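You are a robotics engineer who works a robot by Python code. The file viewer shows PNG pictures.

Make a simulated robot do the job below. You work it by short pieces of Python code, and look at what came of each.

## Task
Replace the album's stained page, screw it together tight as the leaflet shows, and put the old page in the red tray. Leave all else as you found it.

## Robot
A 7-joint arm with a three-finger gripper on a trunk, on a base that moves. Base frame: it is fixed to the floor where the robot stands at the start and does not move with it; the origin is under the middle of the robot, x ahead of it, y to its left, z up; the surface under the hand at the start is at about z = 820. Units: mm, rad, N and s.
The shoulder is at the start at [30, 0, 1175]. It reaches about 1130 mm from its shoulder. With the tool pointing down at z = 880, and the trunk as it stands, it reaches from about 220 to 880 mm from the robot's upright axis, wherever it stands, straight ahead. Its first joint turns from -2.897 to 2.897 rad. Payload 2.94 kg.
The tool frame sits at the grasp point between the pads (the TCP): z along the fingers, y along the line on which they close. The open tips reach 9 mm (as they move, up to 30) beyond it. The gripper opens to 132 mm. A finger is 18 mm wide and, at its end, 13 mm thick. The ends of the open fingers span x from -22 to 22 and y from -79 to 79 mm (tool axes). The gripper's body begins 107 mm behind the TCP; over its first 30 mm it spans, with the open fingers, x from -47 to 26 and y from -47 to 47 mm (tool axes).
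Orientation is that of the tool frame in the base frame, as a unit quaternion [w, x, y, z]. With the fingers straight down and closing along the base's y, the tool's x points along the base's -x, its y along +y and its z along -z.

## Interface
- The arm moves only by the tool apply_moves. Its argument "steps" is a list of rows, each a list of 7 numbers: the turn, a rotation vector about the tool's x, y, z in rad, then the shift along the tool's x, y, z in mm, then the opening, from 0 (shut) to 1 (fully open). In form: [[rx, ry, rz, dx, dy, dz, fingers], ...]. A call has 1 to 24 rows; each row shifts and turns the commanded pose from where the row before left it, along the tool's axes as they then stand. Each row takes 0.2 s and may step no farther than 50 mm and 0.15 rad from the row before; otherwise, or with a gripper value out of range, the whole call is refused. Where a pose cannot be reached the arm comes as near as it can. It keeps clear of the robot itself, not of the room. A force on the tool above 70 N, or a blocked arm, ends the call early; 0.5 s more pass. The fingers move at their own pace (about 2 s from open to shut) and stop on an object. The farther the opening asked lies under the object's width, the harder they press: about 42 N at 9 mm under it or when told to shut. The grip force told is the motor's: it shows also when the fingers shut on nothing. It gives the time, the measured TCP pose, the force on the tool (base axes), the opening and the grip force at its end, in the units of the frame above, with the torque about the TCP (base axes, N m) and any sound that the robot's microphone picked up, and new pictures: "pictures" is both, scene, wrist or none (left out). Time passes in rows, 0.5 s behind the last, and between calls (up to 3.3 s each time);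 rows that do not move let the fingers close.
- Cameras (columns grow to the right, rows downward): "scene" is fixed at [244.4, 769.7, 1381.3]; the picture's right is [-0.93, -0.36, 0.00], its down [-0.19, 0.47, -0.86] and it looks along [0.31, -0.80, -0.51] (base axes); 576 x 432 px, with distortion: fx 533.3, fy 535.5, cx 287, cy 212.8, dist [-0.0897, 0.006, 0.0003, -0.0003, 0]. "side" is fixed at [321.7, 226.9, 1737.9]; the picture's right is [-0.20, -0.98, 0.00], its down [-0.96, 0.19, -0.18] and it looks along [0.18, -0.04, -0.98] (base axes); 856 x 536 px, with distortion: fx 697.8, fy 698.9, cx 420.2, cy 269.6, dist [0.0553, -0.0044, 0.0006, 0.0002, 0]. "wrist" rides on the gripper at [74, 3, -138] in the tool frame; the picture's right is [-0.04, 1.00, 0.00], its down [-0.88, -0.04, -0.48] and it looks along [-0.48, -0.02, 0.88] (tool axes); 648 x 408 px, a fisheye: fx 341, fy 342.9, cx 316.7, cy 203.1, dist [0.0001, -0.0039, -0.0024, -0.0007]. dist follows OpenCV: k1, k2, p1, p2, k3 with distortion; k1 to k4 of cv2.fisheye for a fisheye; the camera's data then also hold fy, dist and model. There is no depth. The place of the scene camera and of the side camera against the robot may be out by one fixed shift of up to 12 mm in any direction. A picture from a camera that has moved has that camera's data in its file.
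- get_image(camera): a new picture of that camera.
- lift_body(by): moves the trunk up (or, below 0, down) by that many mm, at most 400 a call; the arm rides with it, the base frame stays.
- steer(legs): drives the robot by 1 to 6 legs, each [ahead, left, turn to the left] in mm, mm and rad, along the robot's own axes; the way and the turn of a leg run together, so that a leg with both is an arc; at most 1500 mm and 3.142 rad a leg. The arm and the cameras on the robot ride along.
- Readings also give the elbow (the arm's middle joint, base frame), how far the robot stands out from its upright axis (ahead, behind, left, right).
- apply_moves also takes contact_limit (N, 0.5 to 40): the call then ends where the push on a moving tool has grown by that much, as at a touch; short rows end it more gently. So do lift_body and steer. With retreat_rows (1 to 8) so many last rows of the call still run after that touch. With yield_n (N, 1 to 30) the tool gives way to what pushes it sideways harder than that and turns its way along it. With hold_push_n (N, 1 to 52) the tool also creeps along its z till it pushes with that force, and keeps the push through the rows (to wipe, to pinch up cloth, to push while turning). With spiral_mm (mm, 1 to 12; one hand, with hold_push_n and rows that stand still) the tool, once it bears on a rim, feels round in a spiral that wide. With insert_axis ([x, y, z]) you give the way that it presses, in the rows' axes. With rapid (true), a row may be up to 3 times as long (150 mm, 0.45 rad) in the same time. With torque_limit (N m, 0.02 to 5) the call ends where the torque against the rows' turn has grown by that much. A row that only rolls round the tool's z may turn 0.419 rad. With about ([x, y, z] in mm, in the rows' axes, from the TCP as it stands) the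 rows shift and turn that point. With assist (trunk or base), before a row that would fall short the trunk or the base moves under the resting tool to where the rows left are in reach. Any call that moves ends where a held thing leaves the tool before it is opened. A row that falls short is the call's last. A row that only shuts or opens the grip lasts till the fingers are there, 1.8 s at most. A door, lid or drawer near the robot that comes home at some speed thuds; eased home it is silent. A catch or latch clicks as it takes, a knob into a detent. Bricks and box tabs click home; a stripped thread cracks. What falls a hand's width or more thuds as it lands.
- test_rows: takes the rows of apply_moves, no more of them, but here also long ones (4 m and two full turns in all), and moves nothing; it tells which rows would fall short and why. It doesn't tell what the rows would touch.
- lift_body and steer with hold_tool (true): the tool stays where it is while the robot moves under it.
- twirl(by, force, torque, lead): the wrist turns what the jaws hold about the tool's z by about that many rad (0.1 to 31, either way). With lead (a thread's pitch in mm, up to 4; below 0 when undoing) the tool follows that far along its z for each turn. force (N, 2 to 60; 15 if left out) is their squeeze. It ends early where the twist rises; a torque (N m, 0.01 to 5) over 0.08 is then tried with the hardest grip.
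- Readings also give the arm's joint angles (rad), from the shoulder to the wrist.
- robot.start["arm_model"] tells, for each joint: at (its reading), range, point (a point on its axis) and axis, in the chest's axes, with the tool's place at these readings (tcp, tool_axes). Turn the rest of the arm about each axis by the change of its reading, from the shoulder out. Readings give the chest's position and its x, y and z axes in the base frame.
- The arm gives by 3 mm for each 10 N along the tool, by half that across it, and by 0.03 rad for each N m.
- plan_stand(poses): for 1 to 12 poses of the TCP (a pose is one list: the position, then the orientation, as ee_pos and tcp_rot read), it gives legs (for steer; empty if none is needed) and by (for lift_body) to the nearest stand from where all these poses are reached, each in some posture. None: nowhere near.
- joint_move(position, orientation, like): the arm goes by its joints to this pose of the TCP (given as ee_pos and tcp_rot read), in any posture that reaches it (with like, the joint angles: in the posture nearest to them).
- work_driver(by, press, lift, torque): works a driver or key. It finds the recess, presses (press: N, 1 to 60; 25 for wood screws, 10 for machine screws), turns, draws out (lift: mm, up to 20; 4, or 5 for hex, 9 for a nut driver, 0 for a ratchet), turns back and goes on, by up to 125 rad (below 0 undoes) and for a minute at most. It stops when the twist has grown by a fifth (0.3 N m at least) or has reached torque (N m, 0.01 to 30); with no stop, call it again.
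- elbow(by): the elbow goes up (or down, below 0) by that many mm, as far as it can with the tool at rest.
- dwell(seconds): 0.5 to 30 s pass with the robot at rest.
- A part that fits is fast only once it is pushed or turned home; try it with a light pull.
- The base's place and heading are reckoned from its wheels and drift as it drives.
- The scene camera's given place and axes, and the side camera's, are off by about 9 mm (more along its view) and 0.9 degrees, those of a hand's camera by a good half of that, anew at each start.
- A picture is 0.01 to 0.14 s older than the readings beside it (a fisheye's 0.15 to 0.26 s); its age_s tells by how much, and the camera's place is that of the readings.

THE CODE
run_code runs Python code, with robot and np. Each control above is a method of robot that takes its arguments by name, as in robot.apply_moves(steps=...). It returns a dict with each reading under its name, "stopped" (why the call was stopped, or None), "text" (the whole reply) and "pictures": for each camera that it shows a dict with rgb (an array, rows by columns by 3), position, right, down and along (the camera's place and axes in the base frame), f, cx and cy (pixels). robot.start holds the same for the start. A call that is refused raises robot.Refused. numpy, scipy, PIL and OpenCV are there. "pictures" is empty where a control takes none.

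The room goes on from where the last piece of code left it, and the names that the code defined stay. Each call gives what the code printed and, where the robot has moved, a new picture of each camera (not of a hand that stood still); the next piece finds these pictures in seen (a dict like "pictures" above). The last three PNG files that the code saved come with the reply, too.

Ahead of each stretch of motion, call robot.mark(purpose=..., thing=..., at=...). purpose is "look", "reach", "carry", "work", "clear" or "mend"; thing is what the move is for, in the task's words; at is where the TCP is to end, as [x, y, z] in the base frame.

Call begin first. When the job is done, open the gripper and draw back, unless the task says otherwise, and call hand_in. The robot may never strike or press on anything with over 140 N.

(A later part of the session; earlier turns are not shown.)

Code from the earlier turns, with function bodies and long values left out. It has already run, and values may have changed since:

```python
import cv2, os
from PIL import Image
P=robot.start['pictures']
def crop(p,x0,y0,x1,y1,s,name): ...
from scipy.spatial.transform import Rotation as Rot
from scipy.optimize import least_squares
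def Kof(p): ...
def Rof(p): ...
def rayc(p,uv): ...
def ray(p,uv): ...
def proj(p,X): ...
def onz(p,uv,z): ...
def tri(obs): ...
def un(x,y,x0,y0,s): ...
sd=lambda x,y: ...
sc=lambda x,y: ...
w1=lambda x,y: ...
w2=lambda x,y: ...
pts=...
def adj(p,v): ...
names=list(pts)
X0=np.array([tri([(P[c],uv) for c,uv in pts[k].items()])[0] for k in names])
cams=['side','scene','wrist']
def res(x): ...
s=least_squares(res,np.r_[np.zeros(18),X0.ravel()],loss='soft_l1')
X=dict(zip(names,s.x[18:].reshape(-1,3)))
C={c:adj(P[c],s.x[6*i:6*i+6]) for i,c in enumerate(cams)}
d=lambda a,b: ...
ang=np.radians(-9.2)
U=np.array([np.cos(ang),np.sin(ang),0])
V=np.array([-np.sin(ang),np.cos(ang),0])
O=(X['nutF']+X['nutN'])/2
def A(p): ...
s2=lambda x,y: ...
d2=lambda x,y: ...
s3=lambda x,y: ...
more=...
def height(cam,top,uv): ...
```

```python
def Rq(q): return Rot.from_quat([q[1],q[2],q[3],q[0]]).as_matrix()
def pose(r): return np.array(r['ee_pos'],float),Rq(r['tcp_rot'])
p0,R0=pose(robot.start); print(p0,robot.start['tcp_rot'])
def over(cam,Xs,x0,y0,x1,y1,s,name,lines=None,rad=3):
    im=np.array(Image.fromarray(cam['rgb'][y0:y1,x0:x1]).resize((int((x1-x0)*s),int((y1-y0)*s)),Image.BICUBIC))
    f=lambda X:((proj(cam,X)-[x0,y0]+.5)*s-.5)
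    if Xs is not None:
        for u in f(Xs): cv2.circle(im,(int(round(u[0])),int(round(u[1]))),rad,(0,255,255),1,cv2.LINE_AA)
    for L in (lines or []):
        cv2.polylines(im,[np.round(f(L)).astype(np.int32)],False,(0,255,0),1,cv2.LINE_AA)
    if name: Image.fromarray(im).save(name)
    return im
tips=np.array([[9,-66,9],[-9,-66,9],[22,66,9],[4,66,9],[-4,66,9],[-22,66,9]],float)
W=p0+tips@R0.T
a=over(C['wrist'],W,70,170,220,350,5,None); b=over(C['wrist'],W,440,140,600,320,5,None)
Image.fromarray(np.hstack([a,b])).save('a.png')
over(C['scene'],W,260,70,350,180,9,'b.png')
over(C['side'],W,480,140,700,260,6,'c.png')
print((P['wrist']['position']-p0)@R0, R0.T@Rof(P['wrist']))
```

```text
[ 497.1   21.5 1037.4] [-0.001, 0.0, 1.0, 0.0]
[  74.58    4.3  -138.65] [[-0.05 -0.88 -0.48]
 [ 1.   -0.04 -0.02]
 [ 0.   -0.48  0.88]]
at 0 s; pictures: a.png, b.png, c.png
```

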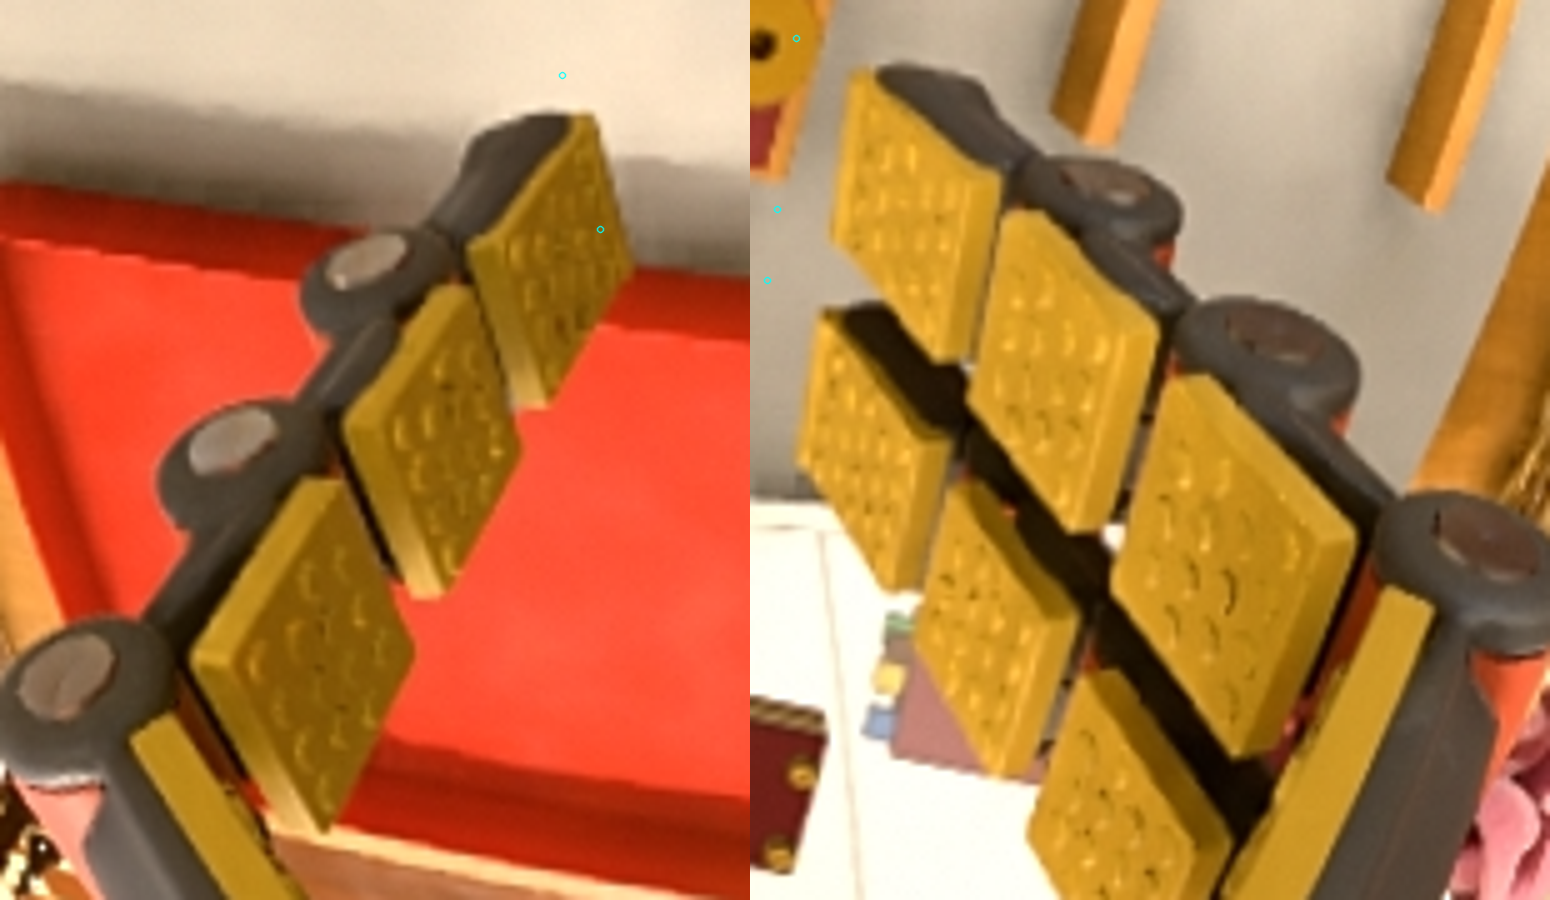

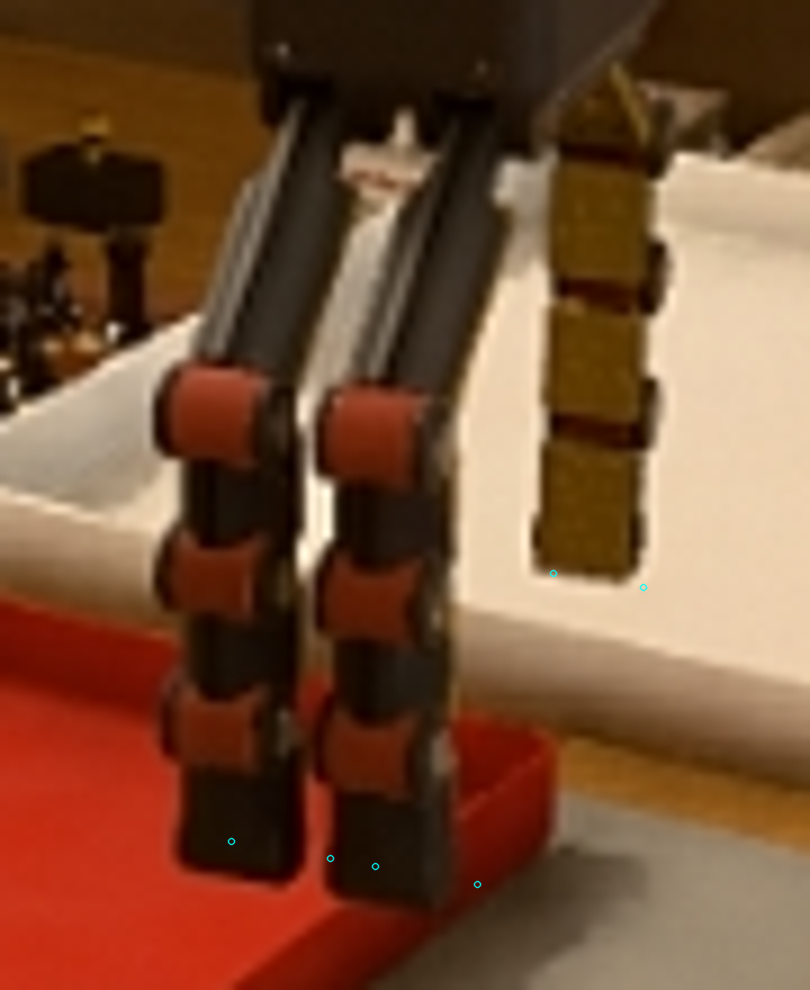

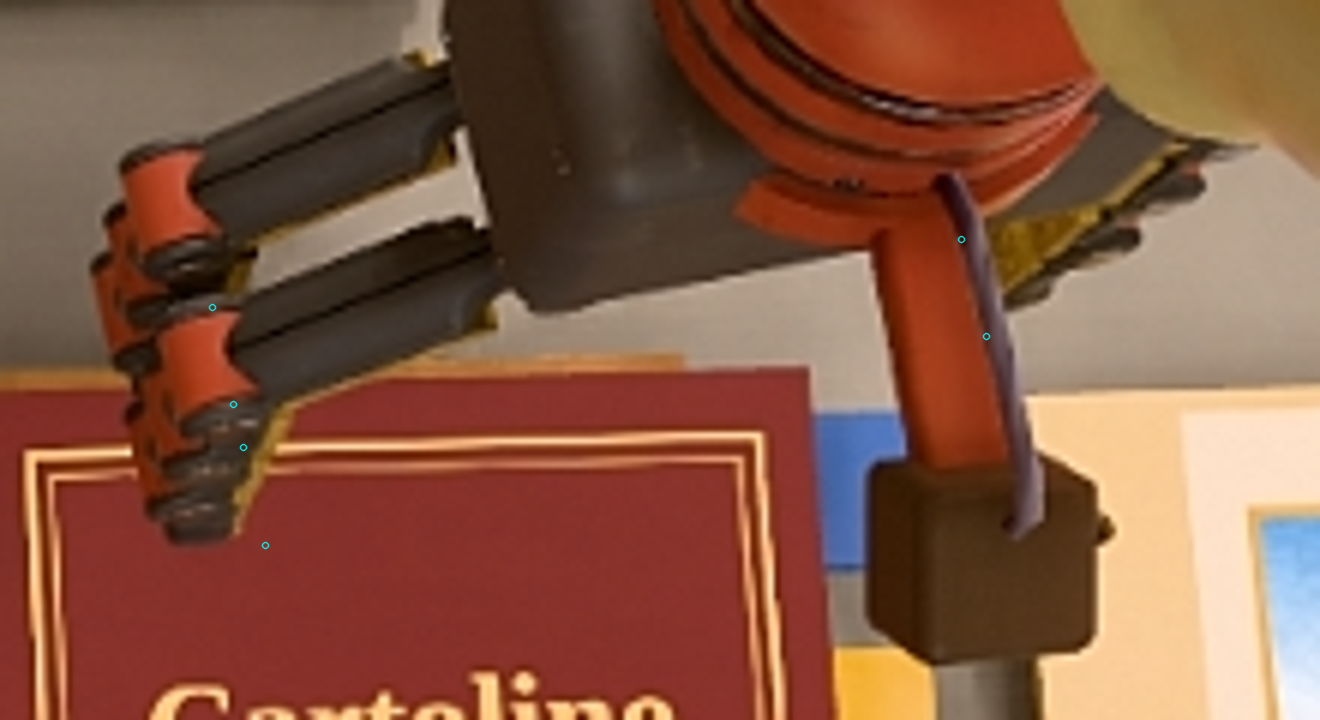

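```python
pts.update(more)
OBS=[]  # (camera key, point name or known xyz, uv, sigma)
FR={'w0':(P['wrist'],p0,R0)}
for k,v in pts.items():
    for c,uv in v.items(): OBS.append(('w0' if c=='wrist' else c,k,np.array(uv),0.4))
wa=lambda x,y:un(x,y,70,170,5); wb=lambda x,y:un(x-750,y,440,140,5)
for Xk,uv in zip(W,[wa(593,114),wa(636,268),wb(851,71),wb(832,240),wb(822,311),wb(797,465)]): OBS.append(('w0',Xk,uv,1.0))
OBS+= [('scene',W[0],un(630,583,260,70,9),0.7),('scene',W[1],un(538,571,260,70,9),0.7),('side',W[2],un(238,535,480,140,6),0.7)]
def adjw(p,v):
    q=dict(p); R=Rof(p); q['position']=p['position']+R@v[:3]; q['right'],q['down'],q['along']=(R@Rot.from_rotvec(v[3:6]).as_matrix()).T; return q
GROUPS=[['cFL','cNL','cFR','cNR','gFL','gNL','gFR','gNR'],['hF','hN','pNL','pNR','pFR','iFL','iNL','iNR'],['nutF','nutN']]
DIST=[]
def bundle(verbose=True):
    global C,X,WV,FV,CV
    nm=sorted({o[1] for o in OBS if isinstance(o[1],str)}); fr=list(FR)
    def cams_(x):
        c={'side':adj(P['side'],x[:6]),'scene':adj(P['scene'],x[6:12])}
        for i,f in enumerate(fr): c[f]=adj(adjw(FR[f][0],x[12:18]),x[18+6*i:24+6*i])
        return c
    n0=18+6*len(fr); c0=cams_(np.zeros(n0))
    x0=np.array([X[k] if k in X else tri([(c0[o[0]],o[2]) for o in OBS if isinstance(o[1],str) and o[1]==k])[0] for k in nm])
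    def res(x):
        c=cams_(x); Xs=dict(zip(nm,x[n0:].reshape(-1,3))); r=[]
        for key in c:
            oo=[o for o in OBS if o[0]==key and (isinstance(o[1],str) or key in('side','scene'))]
            if oo: r.append(((proj(c[key],[Xs[o[1]] if isinstance(o[1],str) else o[1] for o in oo])-[o[2] for o in oo])/np.array([[o[3]] for o in oo])).ravel())
            oo=[o for o in OBS if o[0]==key and not isinstance(o[1],str) and key in FR]
            if oo: r.append(((proj(adjw(FR[key][0],x[12:18]),[o[1] for o in oo])-[o[2] for o in oo])/np.array([[o[3]] for o in oo])).ravel())
        r+=[x[0:3]/9,x[3:6]/.01,x[6:9]/9,x[9:12]/.01,x[12:15]/4,x[15:18]/.006]
        for i in range(len(fr)): r+=[x[18+6*i:21+6*i]/.4,x[21+6*i:24+6*i]/.0015]
        for g in GROUPS:
            z=np.array([Xs[k][2] for k in g]); r.append((z-z.mean())/0.2)
        for a,b,L,sg in DIST: r.append([(np.linalg.norm(Xs[a]-Xs[b])-L)/sg])
        return np.concatenate(r)
    s=least_squares(res,np.r_[np.zeros(n0),x0.ravel()],loss='soft_l1',x_scale='jac')
    C=cams_(s.x); X.update(dict(zip(nm,s.x[n0:].reshape(-1,3)))); WV=s.x[12:18]; CV={'side':s.x[:6],'scene':s.x[6:12]}
    if verbose:
        print('cost',s.cost); print(s.x[:n0].reshape(-1,6)*[1,1,1,57.3,57.3,57.3])
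        for o in OBS:
            e=proj(C[o[0]],X[o[1]] if isinstance(o[1],str) else o[1])[0]-o[2]
            if np.abs(e).max()>1.0: print(o[0],o[1],e)
bundle()
for k in ['nutF','nutN','cFL','cNL','cFR','cNR','hF','hN','matNL','matNR','r1NL']: print(k,X[k])
for a,b in [('nutF','nutN'),('cFL','cNL'),('cFR','cNR'),('cFL','cFR'),('cNL','cNR'),('hF','hN')]: print(a,b,d(a,b))
```

```text
cost 27.244775489983695
[[ 2.94 -3.87 -2.98 -0.05  0.13  0.31]
 [ 0.87 -6.88 -6.18  0.19  0.13  0.28]
 [-4.57 -4.33  2.35 -0.16  0.15  0.58]
 [ 0.1  -0.06  0.19  0.01 -0.04 -0.01]]
w0 [ 488.08  -44.5  1028.42] [ 0.87 -1.01]
w0 [ 519.08   87.5  1028.36] [-0.22 -1.4 ]
nutF [522.71 131.31 892.04]
nutN [433.11 146.12 892.03]
cFL [554.28 141.45 877.26]
cNL [405.75 165.9  877.23]
cFR [519.36 -66.92 877.26]
cNR [371.11 -42.37 877.31]
hF [ 478.47 -129.03  849.59]
hN [ 389.48 -113.93  849.59]
matNL [418.56 454.89 823.1 ]
matNR [ 290.04 -318.49  823.63]
r1NL [427.66 269.06 842.61]
nutF nutN (np.float64(90.8), np.float64(-9.39))
cFL cNL (np.float64(150.5), np.float64(-9.35))
cFR cNR (np.float64(150.3), np.float64(-9.4))
cFL cFR (np.float64(211.3), np.float64(80.49))
cNL cNR (np.float64(211.1), np.float64(80.56))
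hF hN (np.float64(90.3), np.float64(-9.63))
at 0 s; pictures: none, as the robot has not moved
```

```python
RD=np.diag([-1.,1,-1])
def RR(yaw,tilt=0,roll=0): return Rot.from_euler('z',yaw,degrees=True).as_matrix()@RD@Rot.from_euler('x',roll,degrees=True).as_matrix()@Rot.from_euler('y',tilt,degrees=True).as_matrix()
def ypr(R):
    y=R[:,1]; yaw=np.degrees(np.arctan2(-y[0],y[1])); M=RR(yaw).T@R; e=Rot.from_matrix(M).as_euler('XYZ',degrees=True); return np.array([yaw,e[1],e[0]])
S=dict(p=p0.copy(),R=R0.copy(),g=132.,last=robot.start)
def show(r):
    S['last']=r; p,R=pose(r)
    print('t',r['time'],'pos',p,'ypr',ypr(R),'| cmd',S['p'],ypr(S['R']),'F',r['force'],'T',r['wrist_torque'],'gap',r['finger_gap'],'gf',r['grasp_force'],'stop',r['stopped'])
    ex=[l for l in r['text'].split('\n') if l.split(':')[0] not in robot.start]
    if ex: print('  ',ex)
def rows_from(poses):
    p,R=S['p'],S['R']; rows=[]
    for q,Q,g in poses:
        rows.append([*Rot.from_matrix(R.T@Q).as_rotvec(),*(R.T@(q-p)),float(np.clip(g/132,0,1))]); p,R=q,Q
    return [[float(a) for a in r] for r in rows]
def plan(wps,v=35,w=0.12,smooth=True):
    # wps: (pos,R or None,gap or None[,mm per row]); returns evenly timed, corner-rounded poses
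    p,R,g=S['p'],S['R'],S['g']; segs=[];T=0
    for wp in wps:
        q=np.array(wp[0],float); Q=R if wp[1] is None else wp[1]; h=g if wp[2] is None else wp[2]; vv=wp[3] if len(wp)>3 else v
        rv=Rot.from_matrix(R.T@Q).as_rotvec(); dt=max(np.linalg.norm(q-p)/vv,np.linalg.norm(rv)/w,1e-3)
        segs.append((T,dt,p,q,R,rv,h)); T+=dt; p,R,g=q,Q,h
    ramp=min(1.5,T/2) if smooth else 0
    n=int(np.ceil(T+ramp-1e-6)); TT=T+ramp; out=[]
    for i in range(1,n+1):
        t=i/n*TT
        if ramp>0: t= t*t/(2*ramp) if t<ramp else (T-(TT-t)**2/(2*ramp) if t>TT-ramp else t-ramp/2)
        for (t0,dt,a,b,Ra,rv,h) in segs:
            if t<=t0+dt+1e-9: break
        f=np.clip((t-t0)/dt,0,1); out.append((a+(b-a)*f,Ra@Rot.from_rotvec(rv*f).as_matrix(),h))
    return out
def run(poses,still=0,pictures='none',**kw):
    poses=list(poses)+[poses[-1]]*still
    while poses:
        ch,poses=poses[:24],poses[24:]
        kk=dict(kw)
        if pictures!='none' and not poses: kk['pictures']=pictures
        r=robot.apply_moves(steps=rows_from(ch),**kk)
        S['p'],S['R'],S['g']=ch[-1]
        if r['stopped']:
            S['p'],S['R']=pose(r); break
    show(r); return r
def go(wps,v=35,w=0.12,still=0,**kw): return run(plan(wps,v,w),still,**kw)
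def grip(g,n=1,**kw): return run([(S['p'],S['R'],g)]*n,**kw)
YA=-9.4
tgt=np.array([X['nutN'][0],X['nutN'][1],945])
print(robot.test_rows(steps=rows_from(plan([(tgt,RR(YA),44)],v=25)))['text'])
robot.mark(purpose='reach',thing='near album nut',at=[float(tgt[0]),float(tgt[1]),910.])
r=go([(tgt,RR(YA),44)],v=25)
```

```text
every row is in reach
t 3.0 pos [432.1 148.1 947.1] ypr [-9.4  -0.1  -0.24] | cmd [433.11 146.12 945.  ] [-9.4  0.   0. ] F [-0.7, 0.6, -0.8] T [0.02, 0.03, -0.01] gap 44.3 gf 0.1 stop None
   ["joints allow a turn about the tool's z of: [2.443, -3.491]"]
at 3 s; pictures: scene, wrist, side
```

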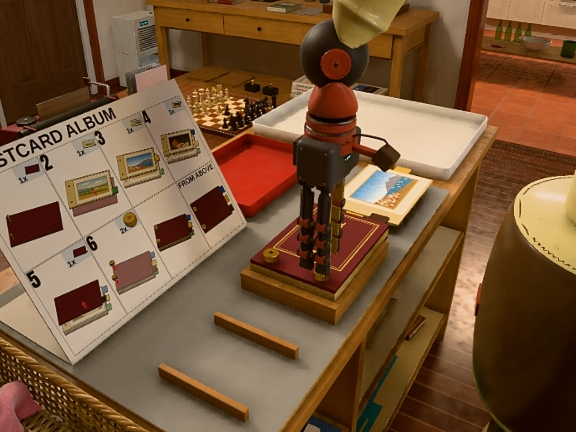

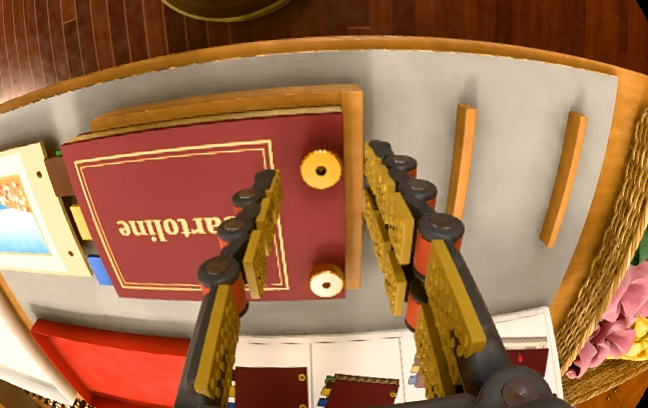

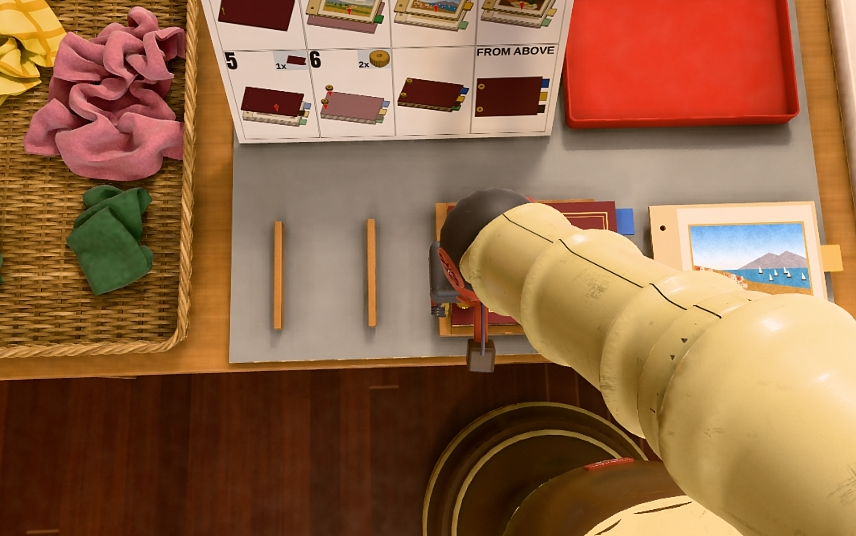

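```python
g1=robot.get_image(camera='wrist'); print(g1.keys()); print(g1['text'])
print(r['text'])
W1=dict(seen['wrist']); S1=dict(seen)
p1,R1=pose(r)
print((W1['position']-p1)@R1, Rot.from_matrix((R0.T@Rof(P['wrist'])).T@R1.T@Rof(W1)).as_rotvec(degrees=True))
print(W1['position'],g1['pictures']['wrist']['position'])
crop(W1,230,70,450,310,5,'a.png')
crop(W1,0,100,200,310,5,'b.png')
crop(seen['scene'],240,200,370,310,8,'c.png')
```

```text
dict_keys(['stopped', 'text', 'taken', 'pictures'])
taken
time: 3.0
ee_pos: [432.1, 148.1, 947.1]
tcp_rot: [0.001, 0.082, 0.997, 0.002]
force: [-0.7, 0.6, -0.8]
wrist_torque: [0.02, 0.03, -0.01]
finger_gap: 44.3
grasp_force: 0.1
joint angles: [-0.349, 0.059, 0.574, 1.983, 0.002, 0.517, 0.511]
elbow: [199.0, 64.0, 1555.1]
joints allow a turn about the tool's z of: [2.443, -3.491]
trunk travel left (down, up): [-239.0, 301.0]
robot x, y, heading: [0.8, -0.4, -0.004]
stands out: [493.0, 270.0, 276.0, 270.0]
chest position: [3.9, 1.7, 1174.2]
chest axes: [[1.0, 0.0, -0.0033], [0.0, 1.0, -0.0019], [0.0033, 0.0019, 1.0]]
[  76.3     1.17 -136.12] [-0.08  0.03 -0.07]
[ 356.7  161.2 1083.1] [ 356.7  161.2 1083.1]
at 3 s; pictures: a.png, b.png, c.png
```

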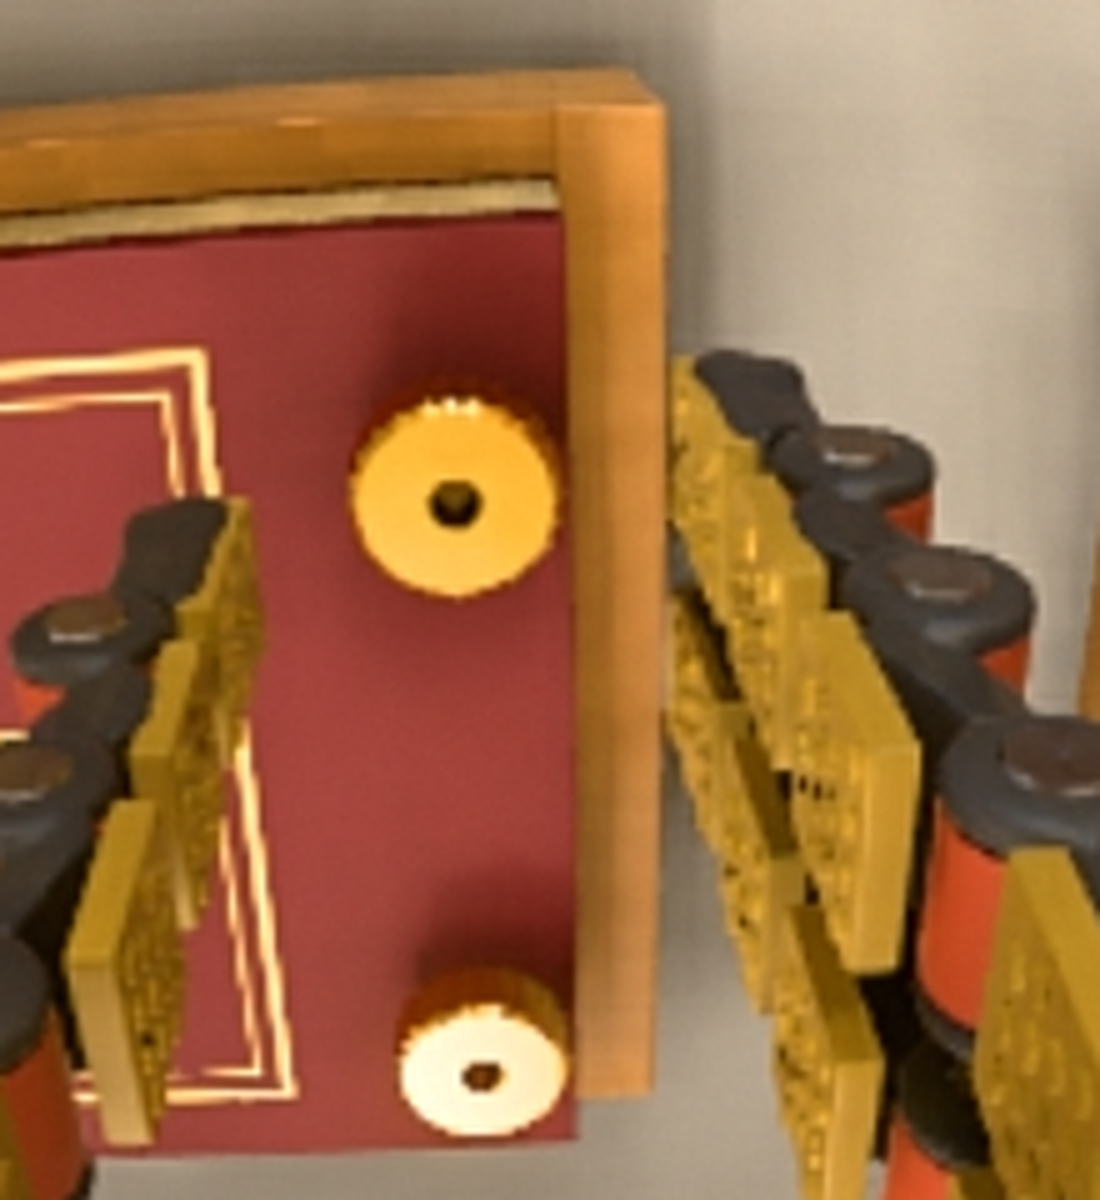

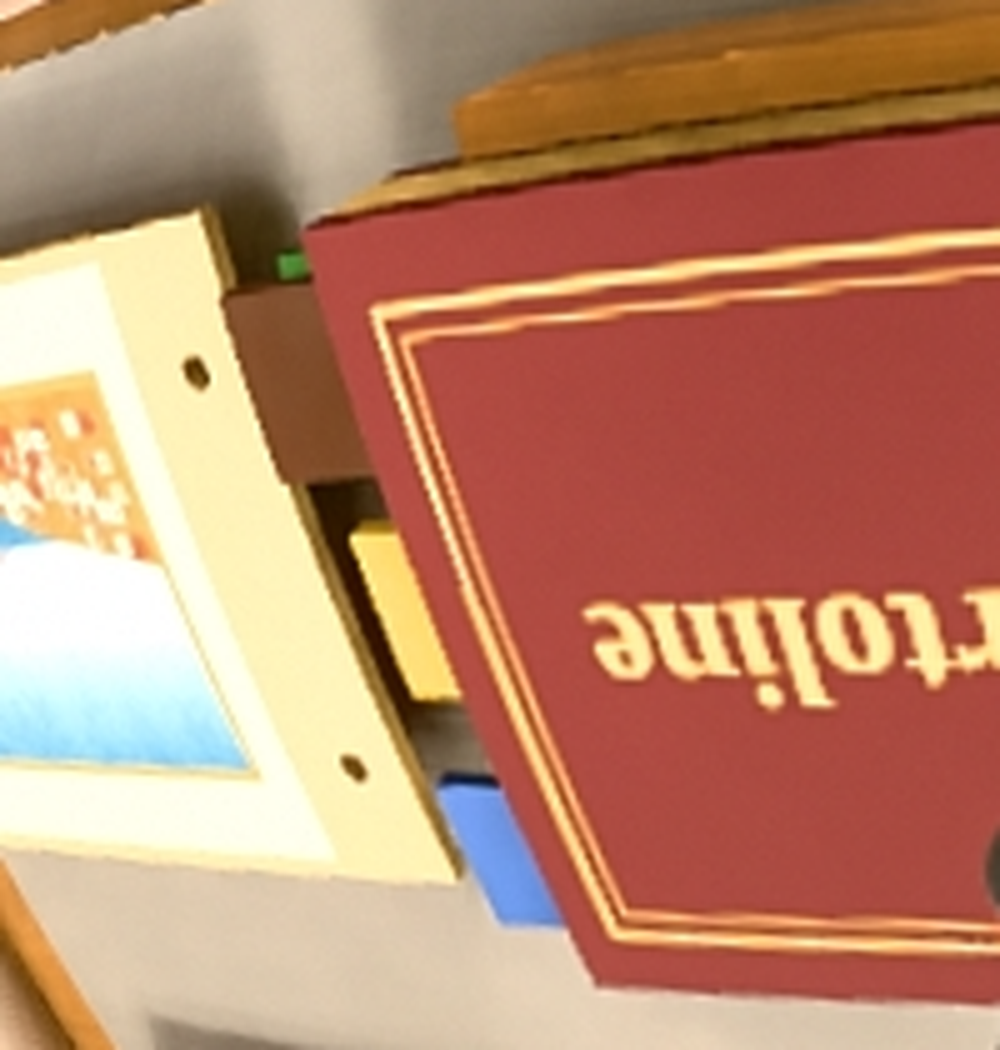

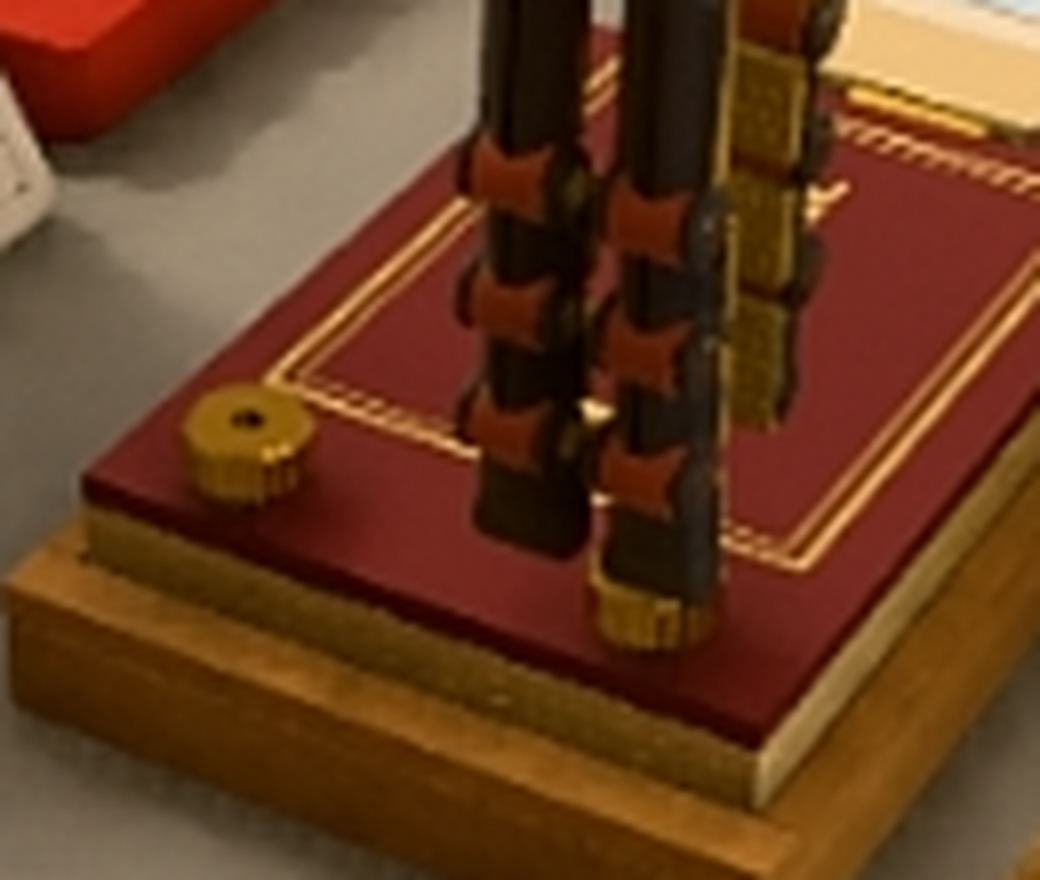

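```python
r=robot.dwell(seconds=0.5); show(r); print(r['joint angles'],r['chest position'],r['chest axes'])
g1=robot.get_image(camera='wrist')['pictures']['wrist']; p1,R1=pose(r)
print(g1['position'],(g1['position']-p1)@R1)
AM=robot.start['arm_model']
def fk(r):
    p=np.array(AM['tcp'],float); R=np.array(AM['tool_axes'],float).T
    for i in range(6,-1,-1):
        M=Rot.from_rotvec(np.array(AM['axis'][i])*(r['joint angles'][i]-AM['at'][i])).as_matrix(); c=np.array(AM['point'][i]); p=c+M@(p-c); R=M@R
    Cx=np.array(r['chest axes']).T
    return np.array(r['chest position'])+Cx@p,Cx@R
for q in (robot.start,r): a,b=fk(q); print(a,ypr(b),a-q['ee_pos'])
```

```text
t 3.5 pos [432.2 148.1 947. ] ypr [-9.4  -0.1  -0.12] | cmd [433.11 146.12 945.  ] [-9.4  0.   0. ] F [-0.9, 0.1, 0.8] T [0.0, 0.01, 0.0] gap 44.3 gf 0.0 stop None
   ['mean force: [0.4, 0.22, -0.01]']
[-0.349, 0.059, 0.574, 1.983, 0.002, 0.517, 0.511] [4.0, 1.7, 1174.2] [[1.0, 0.0, -0.0034], [0.0, 1.0, -0.002], [0.0034, 0.002, 1.0]]
[ 356.8  161.3 1083. ] [  76.29    1.   -136.14]
[ 493.09   21.6  1041.91] [-0.   -0.15 -0.01] [-4.01  0.1   4.51]
[428.41 145.66 949.97] [-9.38 -0.43 -0.24] [-3.79 -2.44  2.97]
at 4 s; pictures: scene, wrist, side
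```

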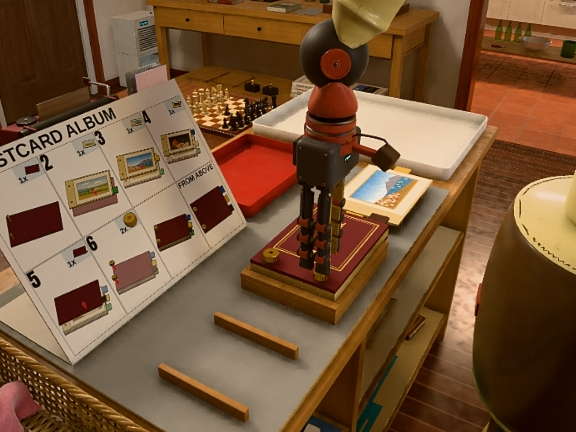

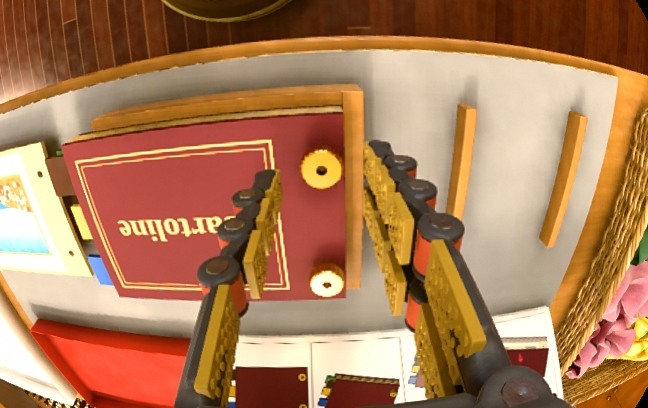

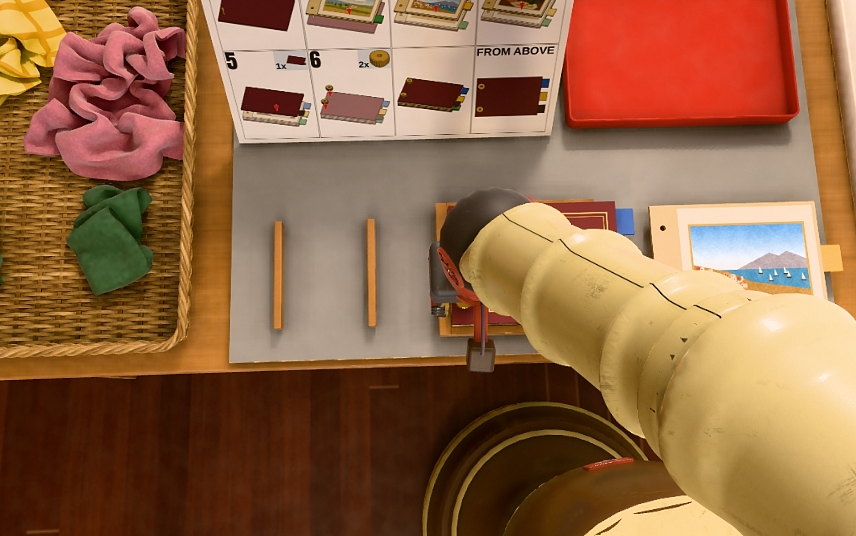

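```python
MR=(Rot.from_matrix([R0.T@Rof(P['wrist']),R1.T@Rof(g1)]).mean()).as_matrix(); MP=np.array([74,3,-138.])
def wcam(pic,p,R):
    q=dict(pic); q['position']=p+R@MP; q['right'],q['down'],q['along']=(R@MR).T; return q
OFF=p0-fk(robot.start)[0]
def est(r):
    a,b=fk(r); return a+OFF,Rq(r['tcp_rot'])
W1=S1['wrist']; p1,R1=est(r); print(p1)
FR['w0']=(wcam(P['wrist'],p0,R0),p0,R0); FR['w1']=(wcam(W1,p1,R1),p1,R1)
a1=lambda x,y:un(x,y,230,70,5); b1=lambda x,y:un(x,y,0,100,5)
for k,uv in dict(nutN=a1(456,503),nutF=a1(482,1075),cNL=a1(564,224),cFL=a1(577,1139),gNL=a1(207,347),gFL=a1(298,1099),plNL=a1(666,104),plFL=a1(654,1097),
  cNR=b1(303,230),cFR=b1(596,987),gNR=b1(368,307),gFR=b1(610,941),hN=b1(196,373),hF=b1(354,768),pNL=b1(198,209),iNL=b1(95,371),iFL=b1(262,778),blueFR=b1(499,925),blueNR=b1(438,783),yelFR=b1(412,699),yelNR=b1(349,533),brFR=b1(282,484),brNR=b1(222,297)).items(): OBS.append(('w1',k,uv,0.4))
bundle()
for k in ['nutF','nutN','cFL','cNL','cFR','cNR','hF','hN','matNL','matNR','r1NL']: print(k,X[k])
for a,b in [('nutF','nutN'),('cFL','cNL'),('cFR','cNR'),('cFL','cFR'),('cNL','cNR'),('hF','hN')]: print(a,b,d(a,b))
def toolcam(pic=None): return adjw(wcam(pic or W1,np.zeros(3),np.eye(3)),WV)
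tc=toolcam(); print(tc['position'])
def onplane(cam,uv,n,c):
    dd=ray(cam,uv); n=np.array(n,float); t=(c-cam['position']@n)/(dd@n); return np.squeeze(cam['position']+dd*t[:,None])
for uv,x in [(a1(249,498),9),(a1(265,640),-9),(a1(671,358),22),(a1(671,520),4),(a1(670,598),-4),(a1(668,730),-22)]: print(onplane(tc,uv,[1,0,0],x))
print('nut dia',np.linalg.norm(onz(C['w1'],a1(352,503),X['nutN'][2])-onz(C['w1'],a1(561,503),X['nutN'][2])),'hole',np.linalg.norm(onz(C['w1'],a1(429,503),X['nutN'][2])-onz(C['w1'],a1(483,503),X['nutN'][2])))
def toolfrom(cam):
    tc=toolcam(); R=Rof(cam)@Rof(tc).T; return cam['position']-R@tc['position'],R
pp,RRr=toolfrom(C['w1']); print(pp,ypr(RRr),(X['nutN']-pp)@RRr)
def fingers(p,R,gap,tz,L=20):
    out=[]
    for x0,x1,sg in [(-9,9,-1),(4,22,1),(-22,-4,1)]:
        y0=sg*gap/2;y1=sg*(gap/2+13)
        out.append(p+np.array([[x0,y0,tz-L],[x0,y0,tz],[x1,y0,tz],[x1,y1,tz],[x0,y1,tz],[x0,y0,tz],[x1,y0,tz],[x1,y0,tz-L]])@R.T)
    return out
def fixed(k,pic=None): q=dict(C[k]); q['rgb']=(pic or seen[k])['rgb']; return q
over(fixed('scene'),None,280,220,370,300,10,'a.png',lines=fingers(pp,RRr,44.3,28))
over(tc,None,230,110,420,260,6,'b.png',lines=fingers(np.zeros(3),np.eye(3),44.3,28));
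```

```text
[432.41 145.56 945.46]
cost 37.034073059455714
[[  2.2   -3.4  -11.    -0.22  -0.08   0.22]
 [  4.3  -15.02 -10.57   0.15   0.02   0.18]
 [ -3.11  -5.04   1.68  -0.29   0.06   0.64]
 [  0.36  -0.05   0.03  -0.01  -0.09  -0.03]
 [ -0.22   0.16   0.05   0.04   0.03   0.02]]
w0 [ 488.08  -44.5  1028.42] [ 0.46 -1.39]
w0 [ 475.08   87.5  1028.44] [ 0.58 -1.41]
w0 [ 493.08   87.5  1028.41] [ 0.03 -1.05]
w0 [ 501.08   87.5  1028.39] [-0.04 -1.01]
w0 [ 519.08   87.5  1028.36] [ 0.09 -1.96]
nutF [522.61 129.99 894.33]
nutN [434.02 144.91 894.32]
cFL [553.66 139.99 879.86]
cNL [407.25 164.27 879.88]
cFR [519.28 -66.14 879.91]
cNR [372.58 -41.12 879.91]
hF [ 478.83 -127.59  852.4 ]
hN [ 390.73 -112.46  852.41]
matNL [420.27 449.63 826.51]
matNR [ 292.1  -315.    826.36]
r1NL [428.99 266.31 845.59]
nutF nutN (np.float64(89.8), np.float64(-9.56))
cFL cNL (np.float64(148.4), np.float64(-9.42))
cFR cNR (np.float64(148.8), np.float64(-9.68))
cFL cFR (np.float64(209.0), np.float64(80.53))
cNL cNR (np.float64(208.3), np.float64(80.42))
hF hN (np.float64(89.4), np.float64(-9.74))
[  77.76    0.05 -134.12]
[  9.   -22.29  30.09]
[ -9.   -22.57  32.43]
[22.   21.98 30.19]
[ 4.   22.01 30.17]
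[-4.   21.66 27.8 ]
[-22.    22.01  30.55]
nut dia 24.719664461546394 hole 6.3796898108655435
[432.14 145.86 945.47] [-9.38 -0.07 -0.16] [-1.95 -0.77 51.15]
at 4 s; pictures: a.png, b.png
```

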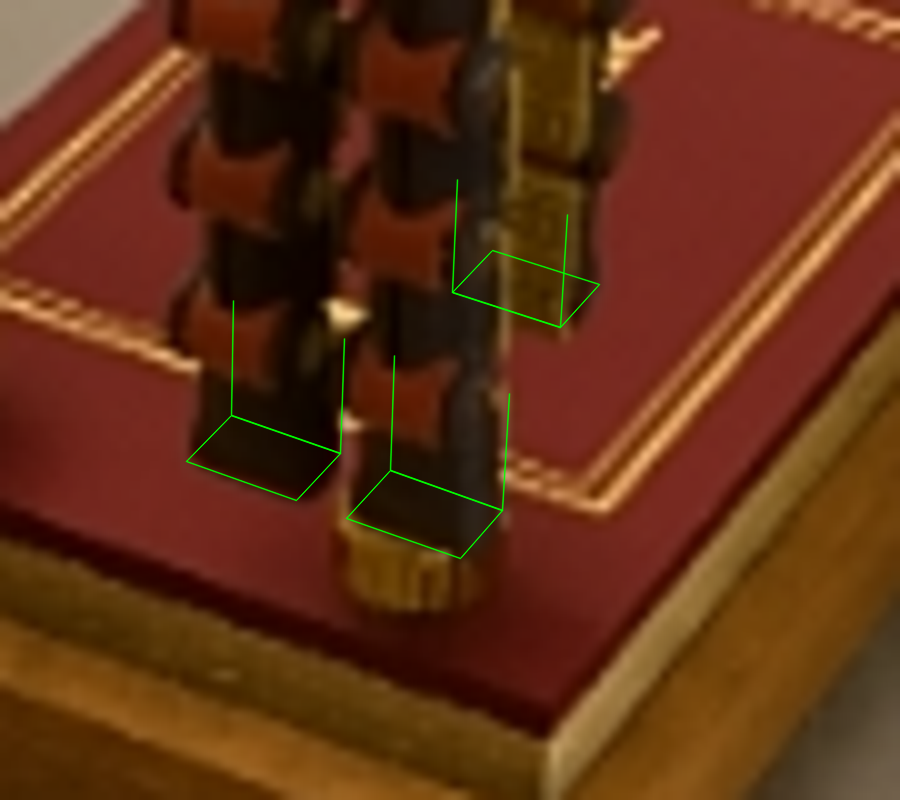

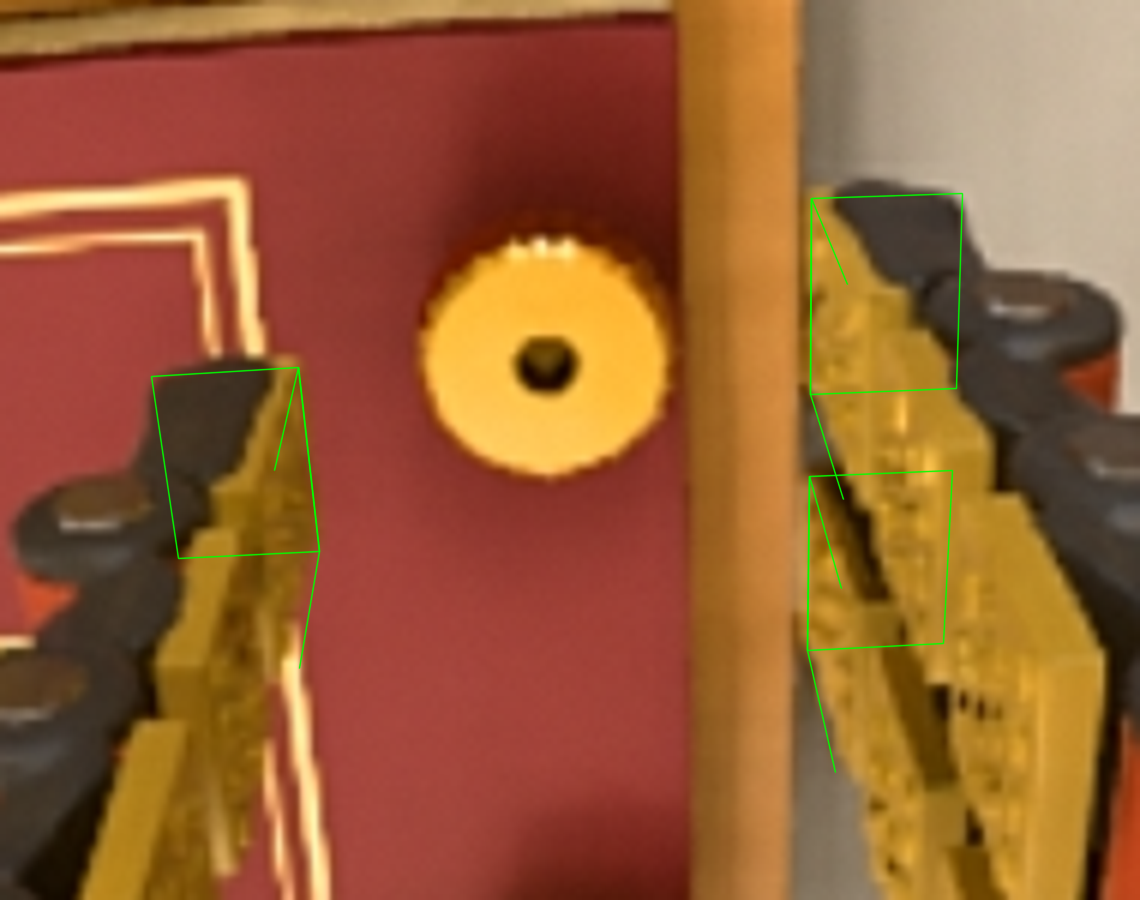

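```python
DIST[:]=[('nutF','nutN',90,.2),('hF','hN',90,.3),('cFL','cFR',210,.3),('cNL','cNR',210,.3),('cFL','cNL',150,.3),('cFR','cNR',150,.3)]
for uv,t in [(a1(249,498),[9,-22.15,29.6]),(a1(671,358),[22,22.15,29.6]),(a1(671,520),[4,22.15,29.6]),(a1(668,730),[-22,22.15,29.6])]: OBS.append(('w1',p1+R1@t,uv,0.7))
OBS.append(('scene',p1+R1@[9,-22.15,29.6],un(566,340,280,220,10),0.6))
bundle()
for k in ['nutF','nutN','cFL','cNL','cFR','cNR','hF','hN','matNL','matNR','r1NL']: print(k,X[k])
for a,b in [('nutF','nutN'),('cFL','cNL'),('cFR','cNR'),('cFL','cFR'),('cNL','cNR'),('hF','hN')]: print(a,b,d(a,b))
pp,RRr=toolfrom(C['w1']); print(pp,ypr(RRr),(X['nutN']-pp)@RRr,toolcam()['position'])
```

```text
cost 42.204269956469446
[[  0.56  -2.66  -7.43  -0.21  -0.19   0.18]
 [  3.94 -10.98  -8.3    0.18   0.01   0.14]
 [ -3.    -4.96   1.48  -0.31   0.05   0.67]
 [  0.4   -0.32   0.21  -0.04  -0.13  -0.05]
 [ -0.27   0.37  -0.03   0.08   0.04   0.03]]
w0 [ 488.08  -44.5  1028.42] [ 1.23 -2.09]
w0 [ 506.08  -44.5  1028.38] [ 0.45 -1.69]
w0 [ 475.08   87.5  1028.44] [ 0.8  -2.17]
w0 [ 493.08   87.5  1028.41] [ 0.29 -1.86]
w0 [ 501.08   87.5  1028.39] [ 0.22 -1.84]
w0 [ 519.08   87.5  1028.36] [ 0.38 -2.83]
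w1 [419.98 125.23 915.8 ] [-0.97  1.12]
w1 [414.39 171.06 915.87] [-0.85  1.11]
w1 [432.15 168.12 915.91] [-0.89  1.12]
w1 [457.8  163.87 915.95] [-0.75  1.44]
scene [419.98 125.23 915.8 ] [-0.46 -1.08]
nutF [523.39 130.23 893.4 ]
nutN [434.55 145.23 893.33]
cFL [555.2  140.12 878.61]
cNL [407.49 164.84 878.65]
cFR [520.23 -67.05 878.67]
cNR [372.46 -42.06 878.65]
hF [ 479.45 -128.88  850.96]
hN [ 390.79 -113.54  850.99]
matNL [421.   451.87 824.65]
matNR [ 291.52 -317.1   824.76]
r1NL [429.58 267.33 844.13]
nutF nutN (np.float64(90.1), np.float64(-9.58))
cFL cNL (np.float64(149.8), np.float64(-9.5))
cFR cNR (np.float64(149.9), np.float64(-9.6))
cFL cFR (np.float64(210.1), np.float64(80.42))
cNL cNR (np.float64(209.8), np.float64(80.39))
hF hN (np.float64(90.0), np.float64(-9.81))
[432.05 146.16 945.35] [-9.38 -0.05 -0.2 ] [-2.58 -0.69 52.03] [  77.78    0.16 -134.33]
at 4 s; pictures: none, as the robot has not moved
```

```python
NN=np.array([435.3,145.1,911.3]); NF=NN+(X['nutF']-X['nutN'])*[1,1,0]
robot.mark(purpose='reach',thing='near album nut',at=NN.tolist())
r=go([(NN+[0,0,18],None,36),(NN,None,36)],v=8,contact_limit=5)
print(est(r)[0])
def circ(c,rad,n=40): t=np.linspace(0,2*np.pi,n); return np.array(c)+rad*np.c_[np.cos(t),np.sin(t),0*t]
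over(toolcam(robot.get_image(camera='wrist')['pictures']['wrist']),None,230,110,420,260,6,'b.png',lines=[circ([0,0,18.3],12.5),circ([0,0,18.3],3.2)])
crop(robot.get_image(camera='scene')['pictures']['scene'],280,220,370,310,9,'a.png')
```

```text
t 5.5 pos [432.7 145.9 911.9] ypr [-9.4  -0.1  -0.12] | cmd [435.3 145.1 911.3] [-9.4  0.   0. ] F [-0.2, 0.8, -0.1] T [-0.03, 0.01, -0.03] gap 36.1 gf 0.1 stop None
   ["joints allow a turn about the tool's z of: [2.443, -3.491]"]
[434.56 142.9  911.66]
at 6 s; pictures: scene, wrist, side, b.png, a.png
```

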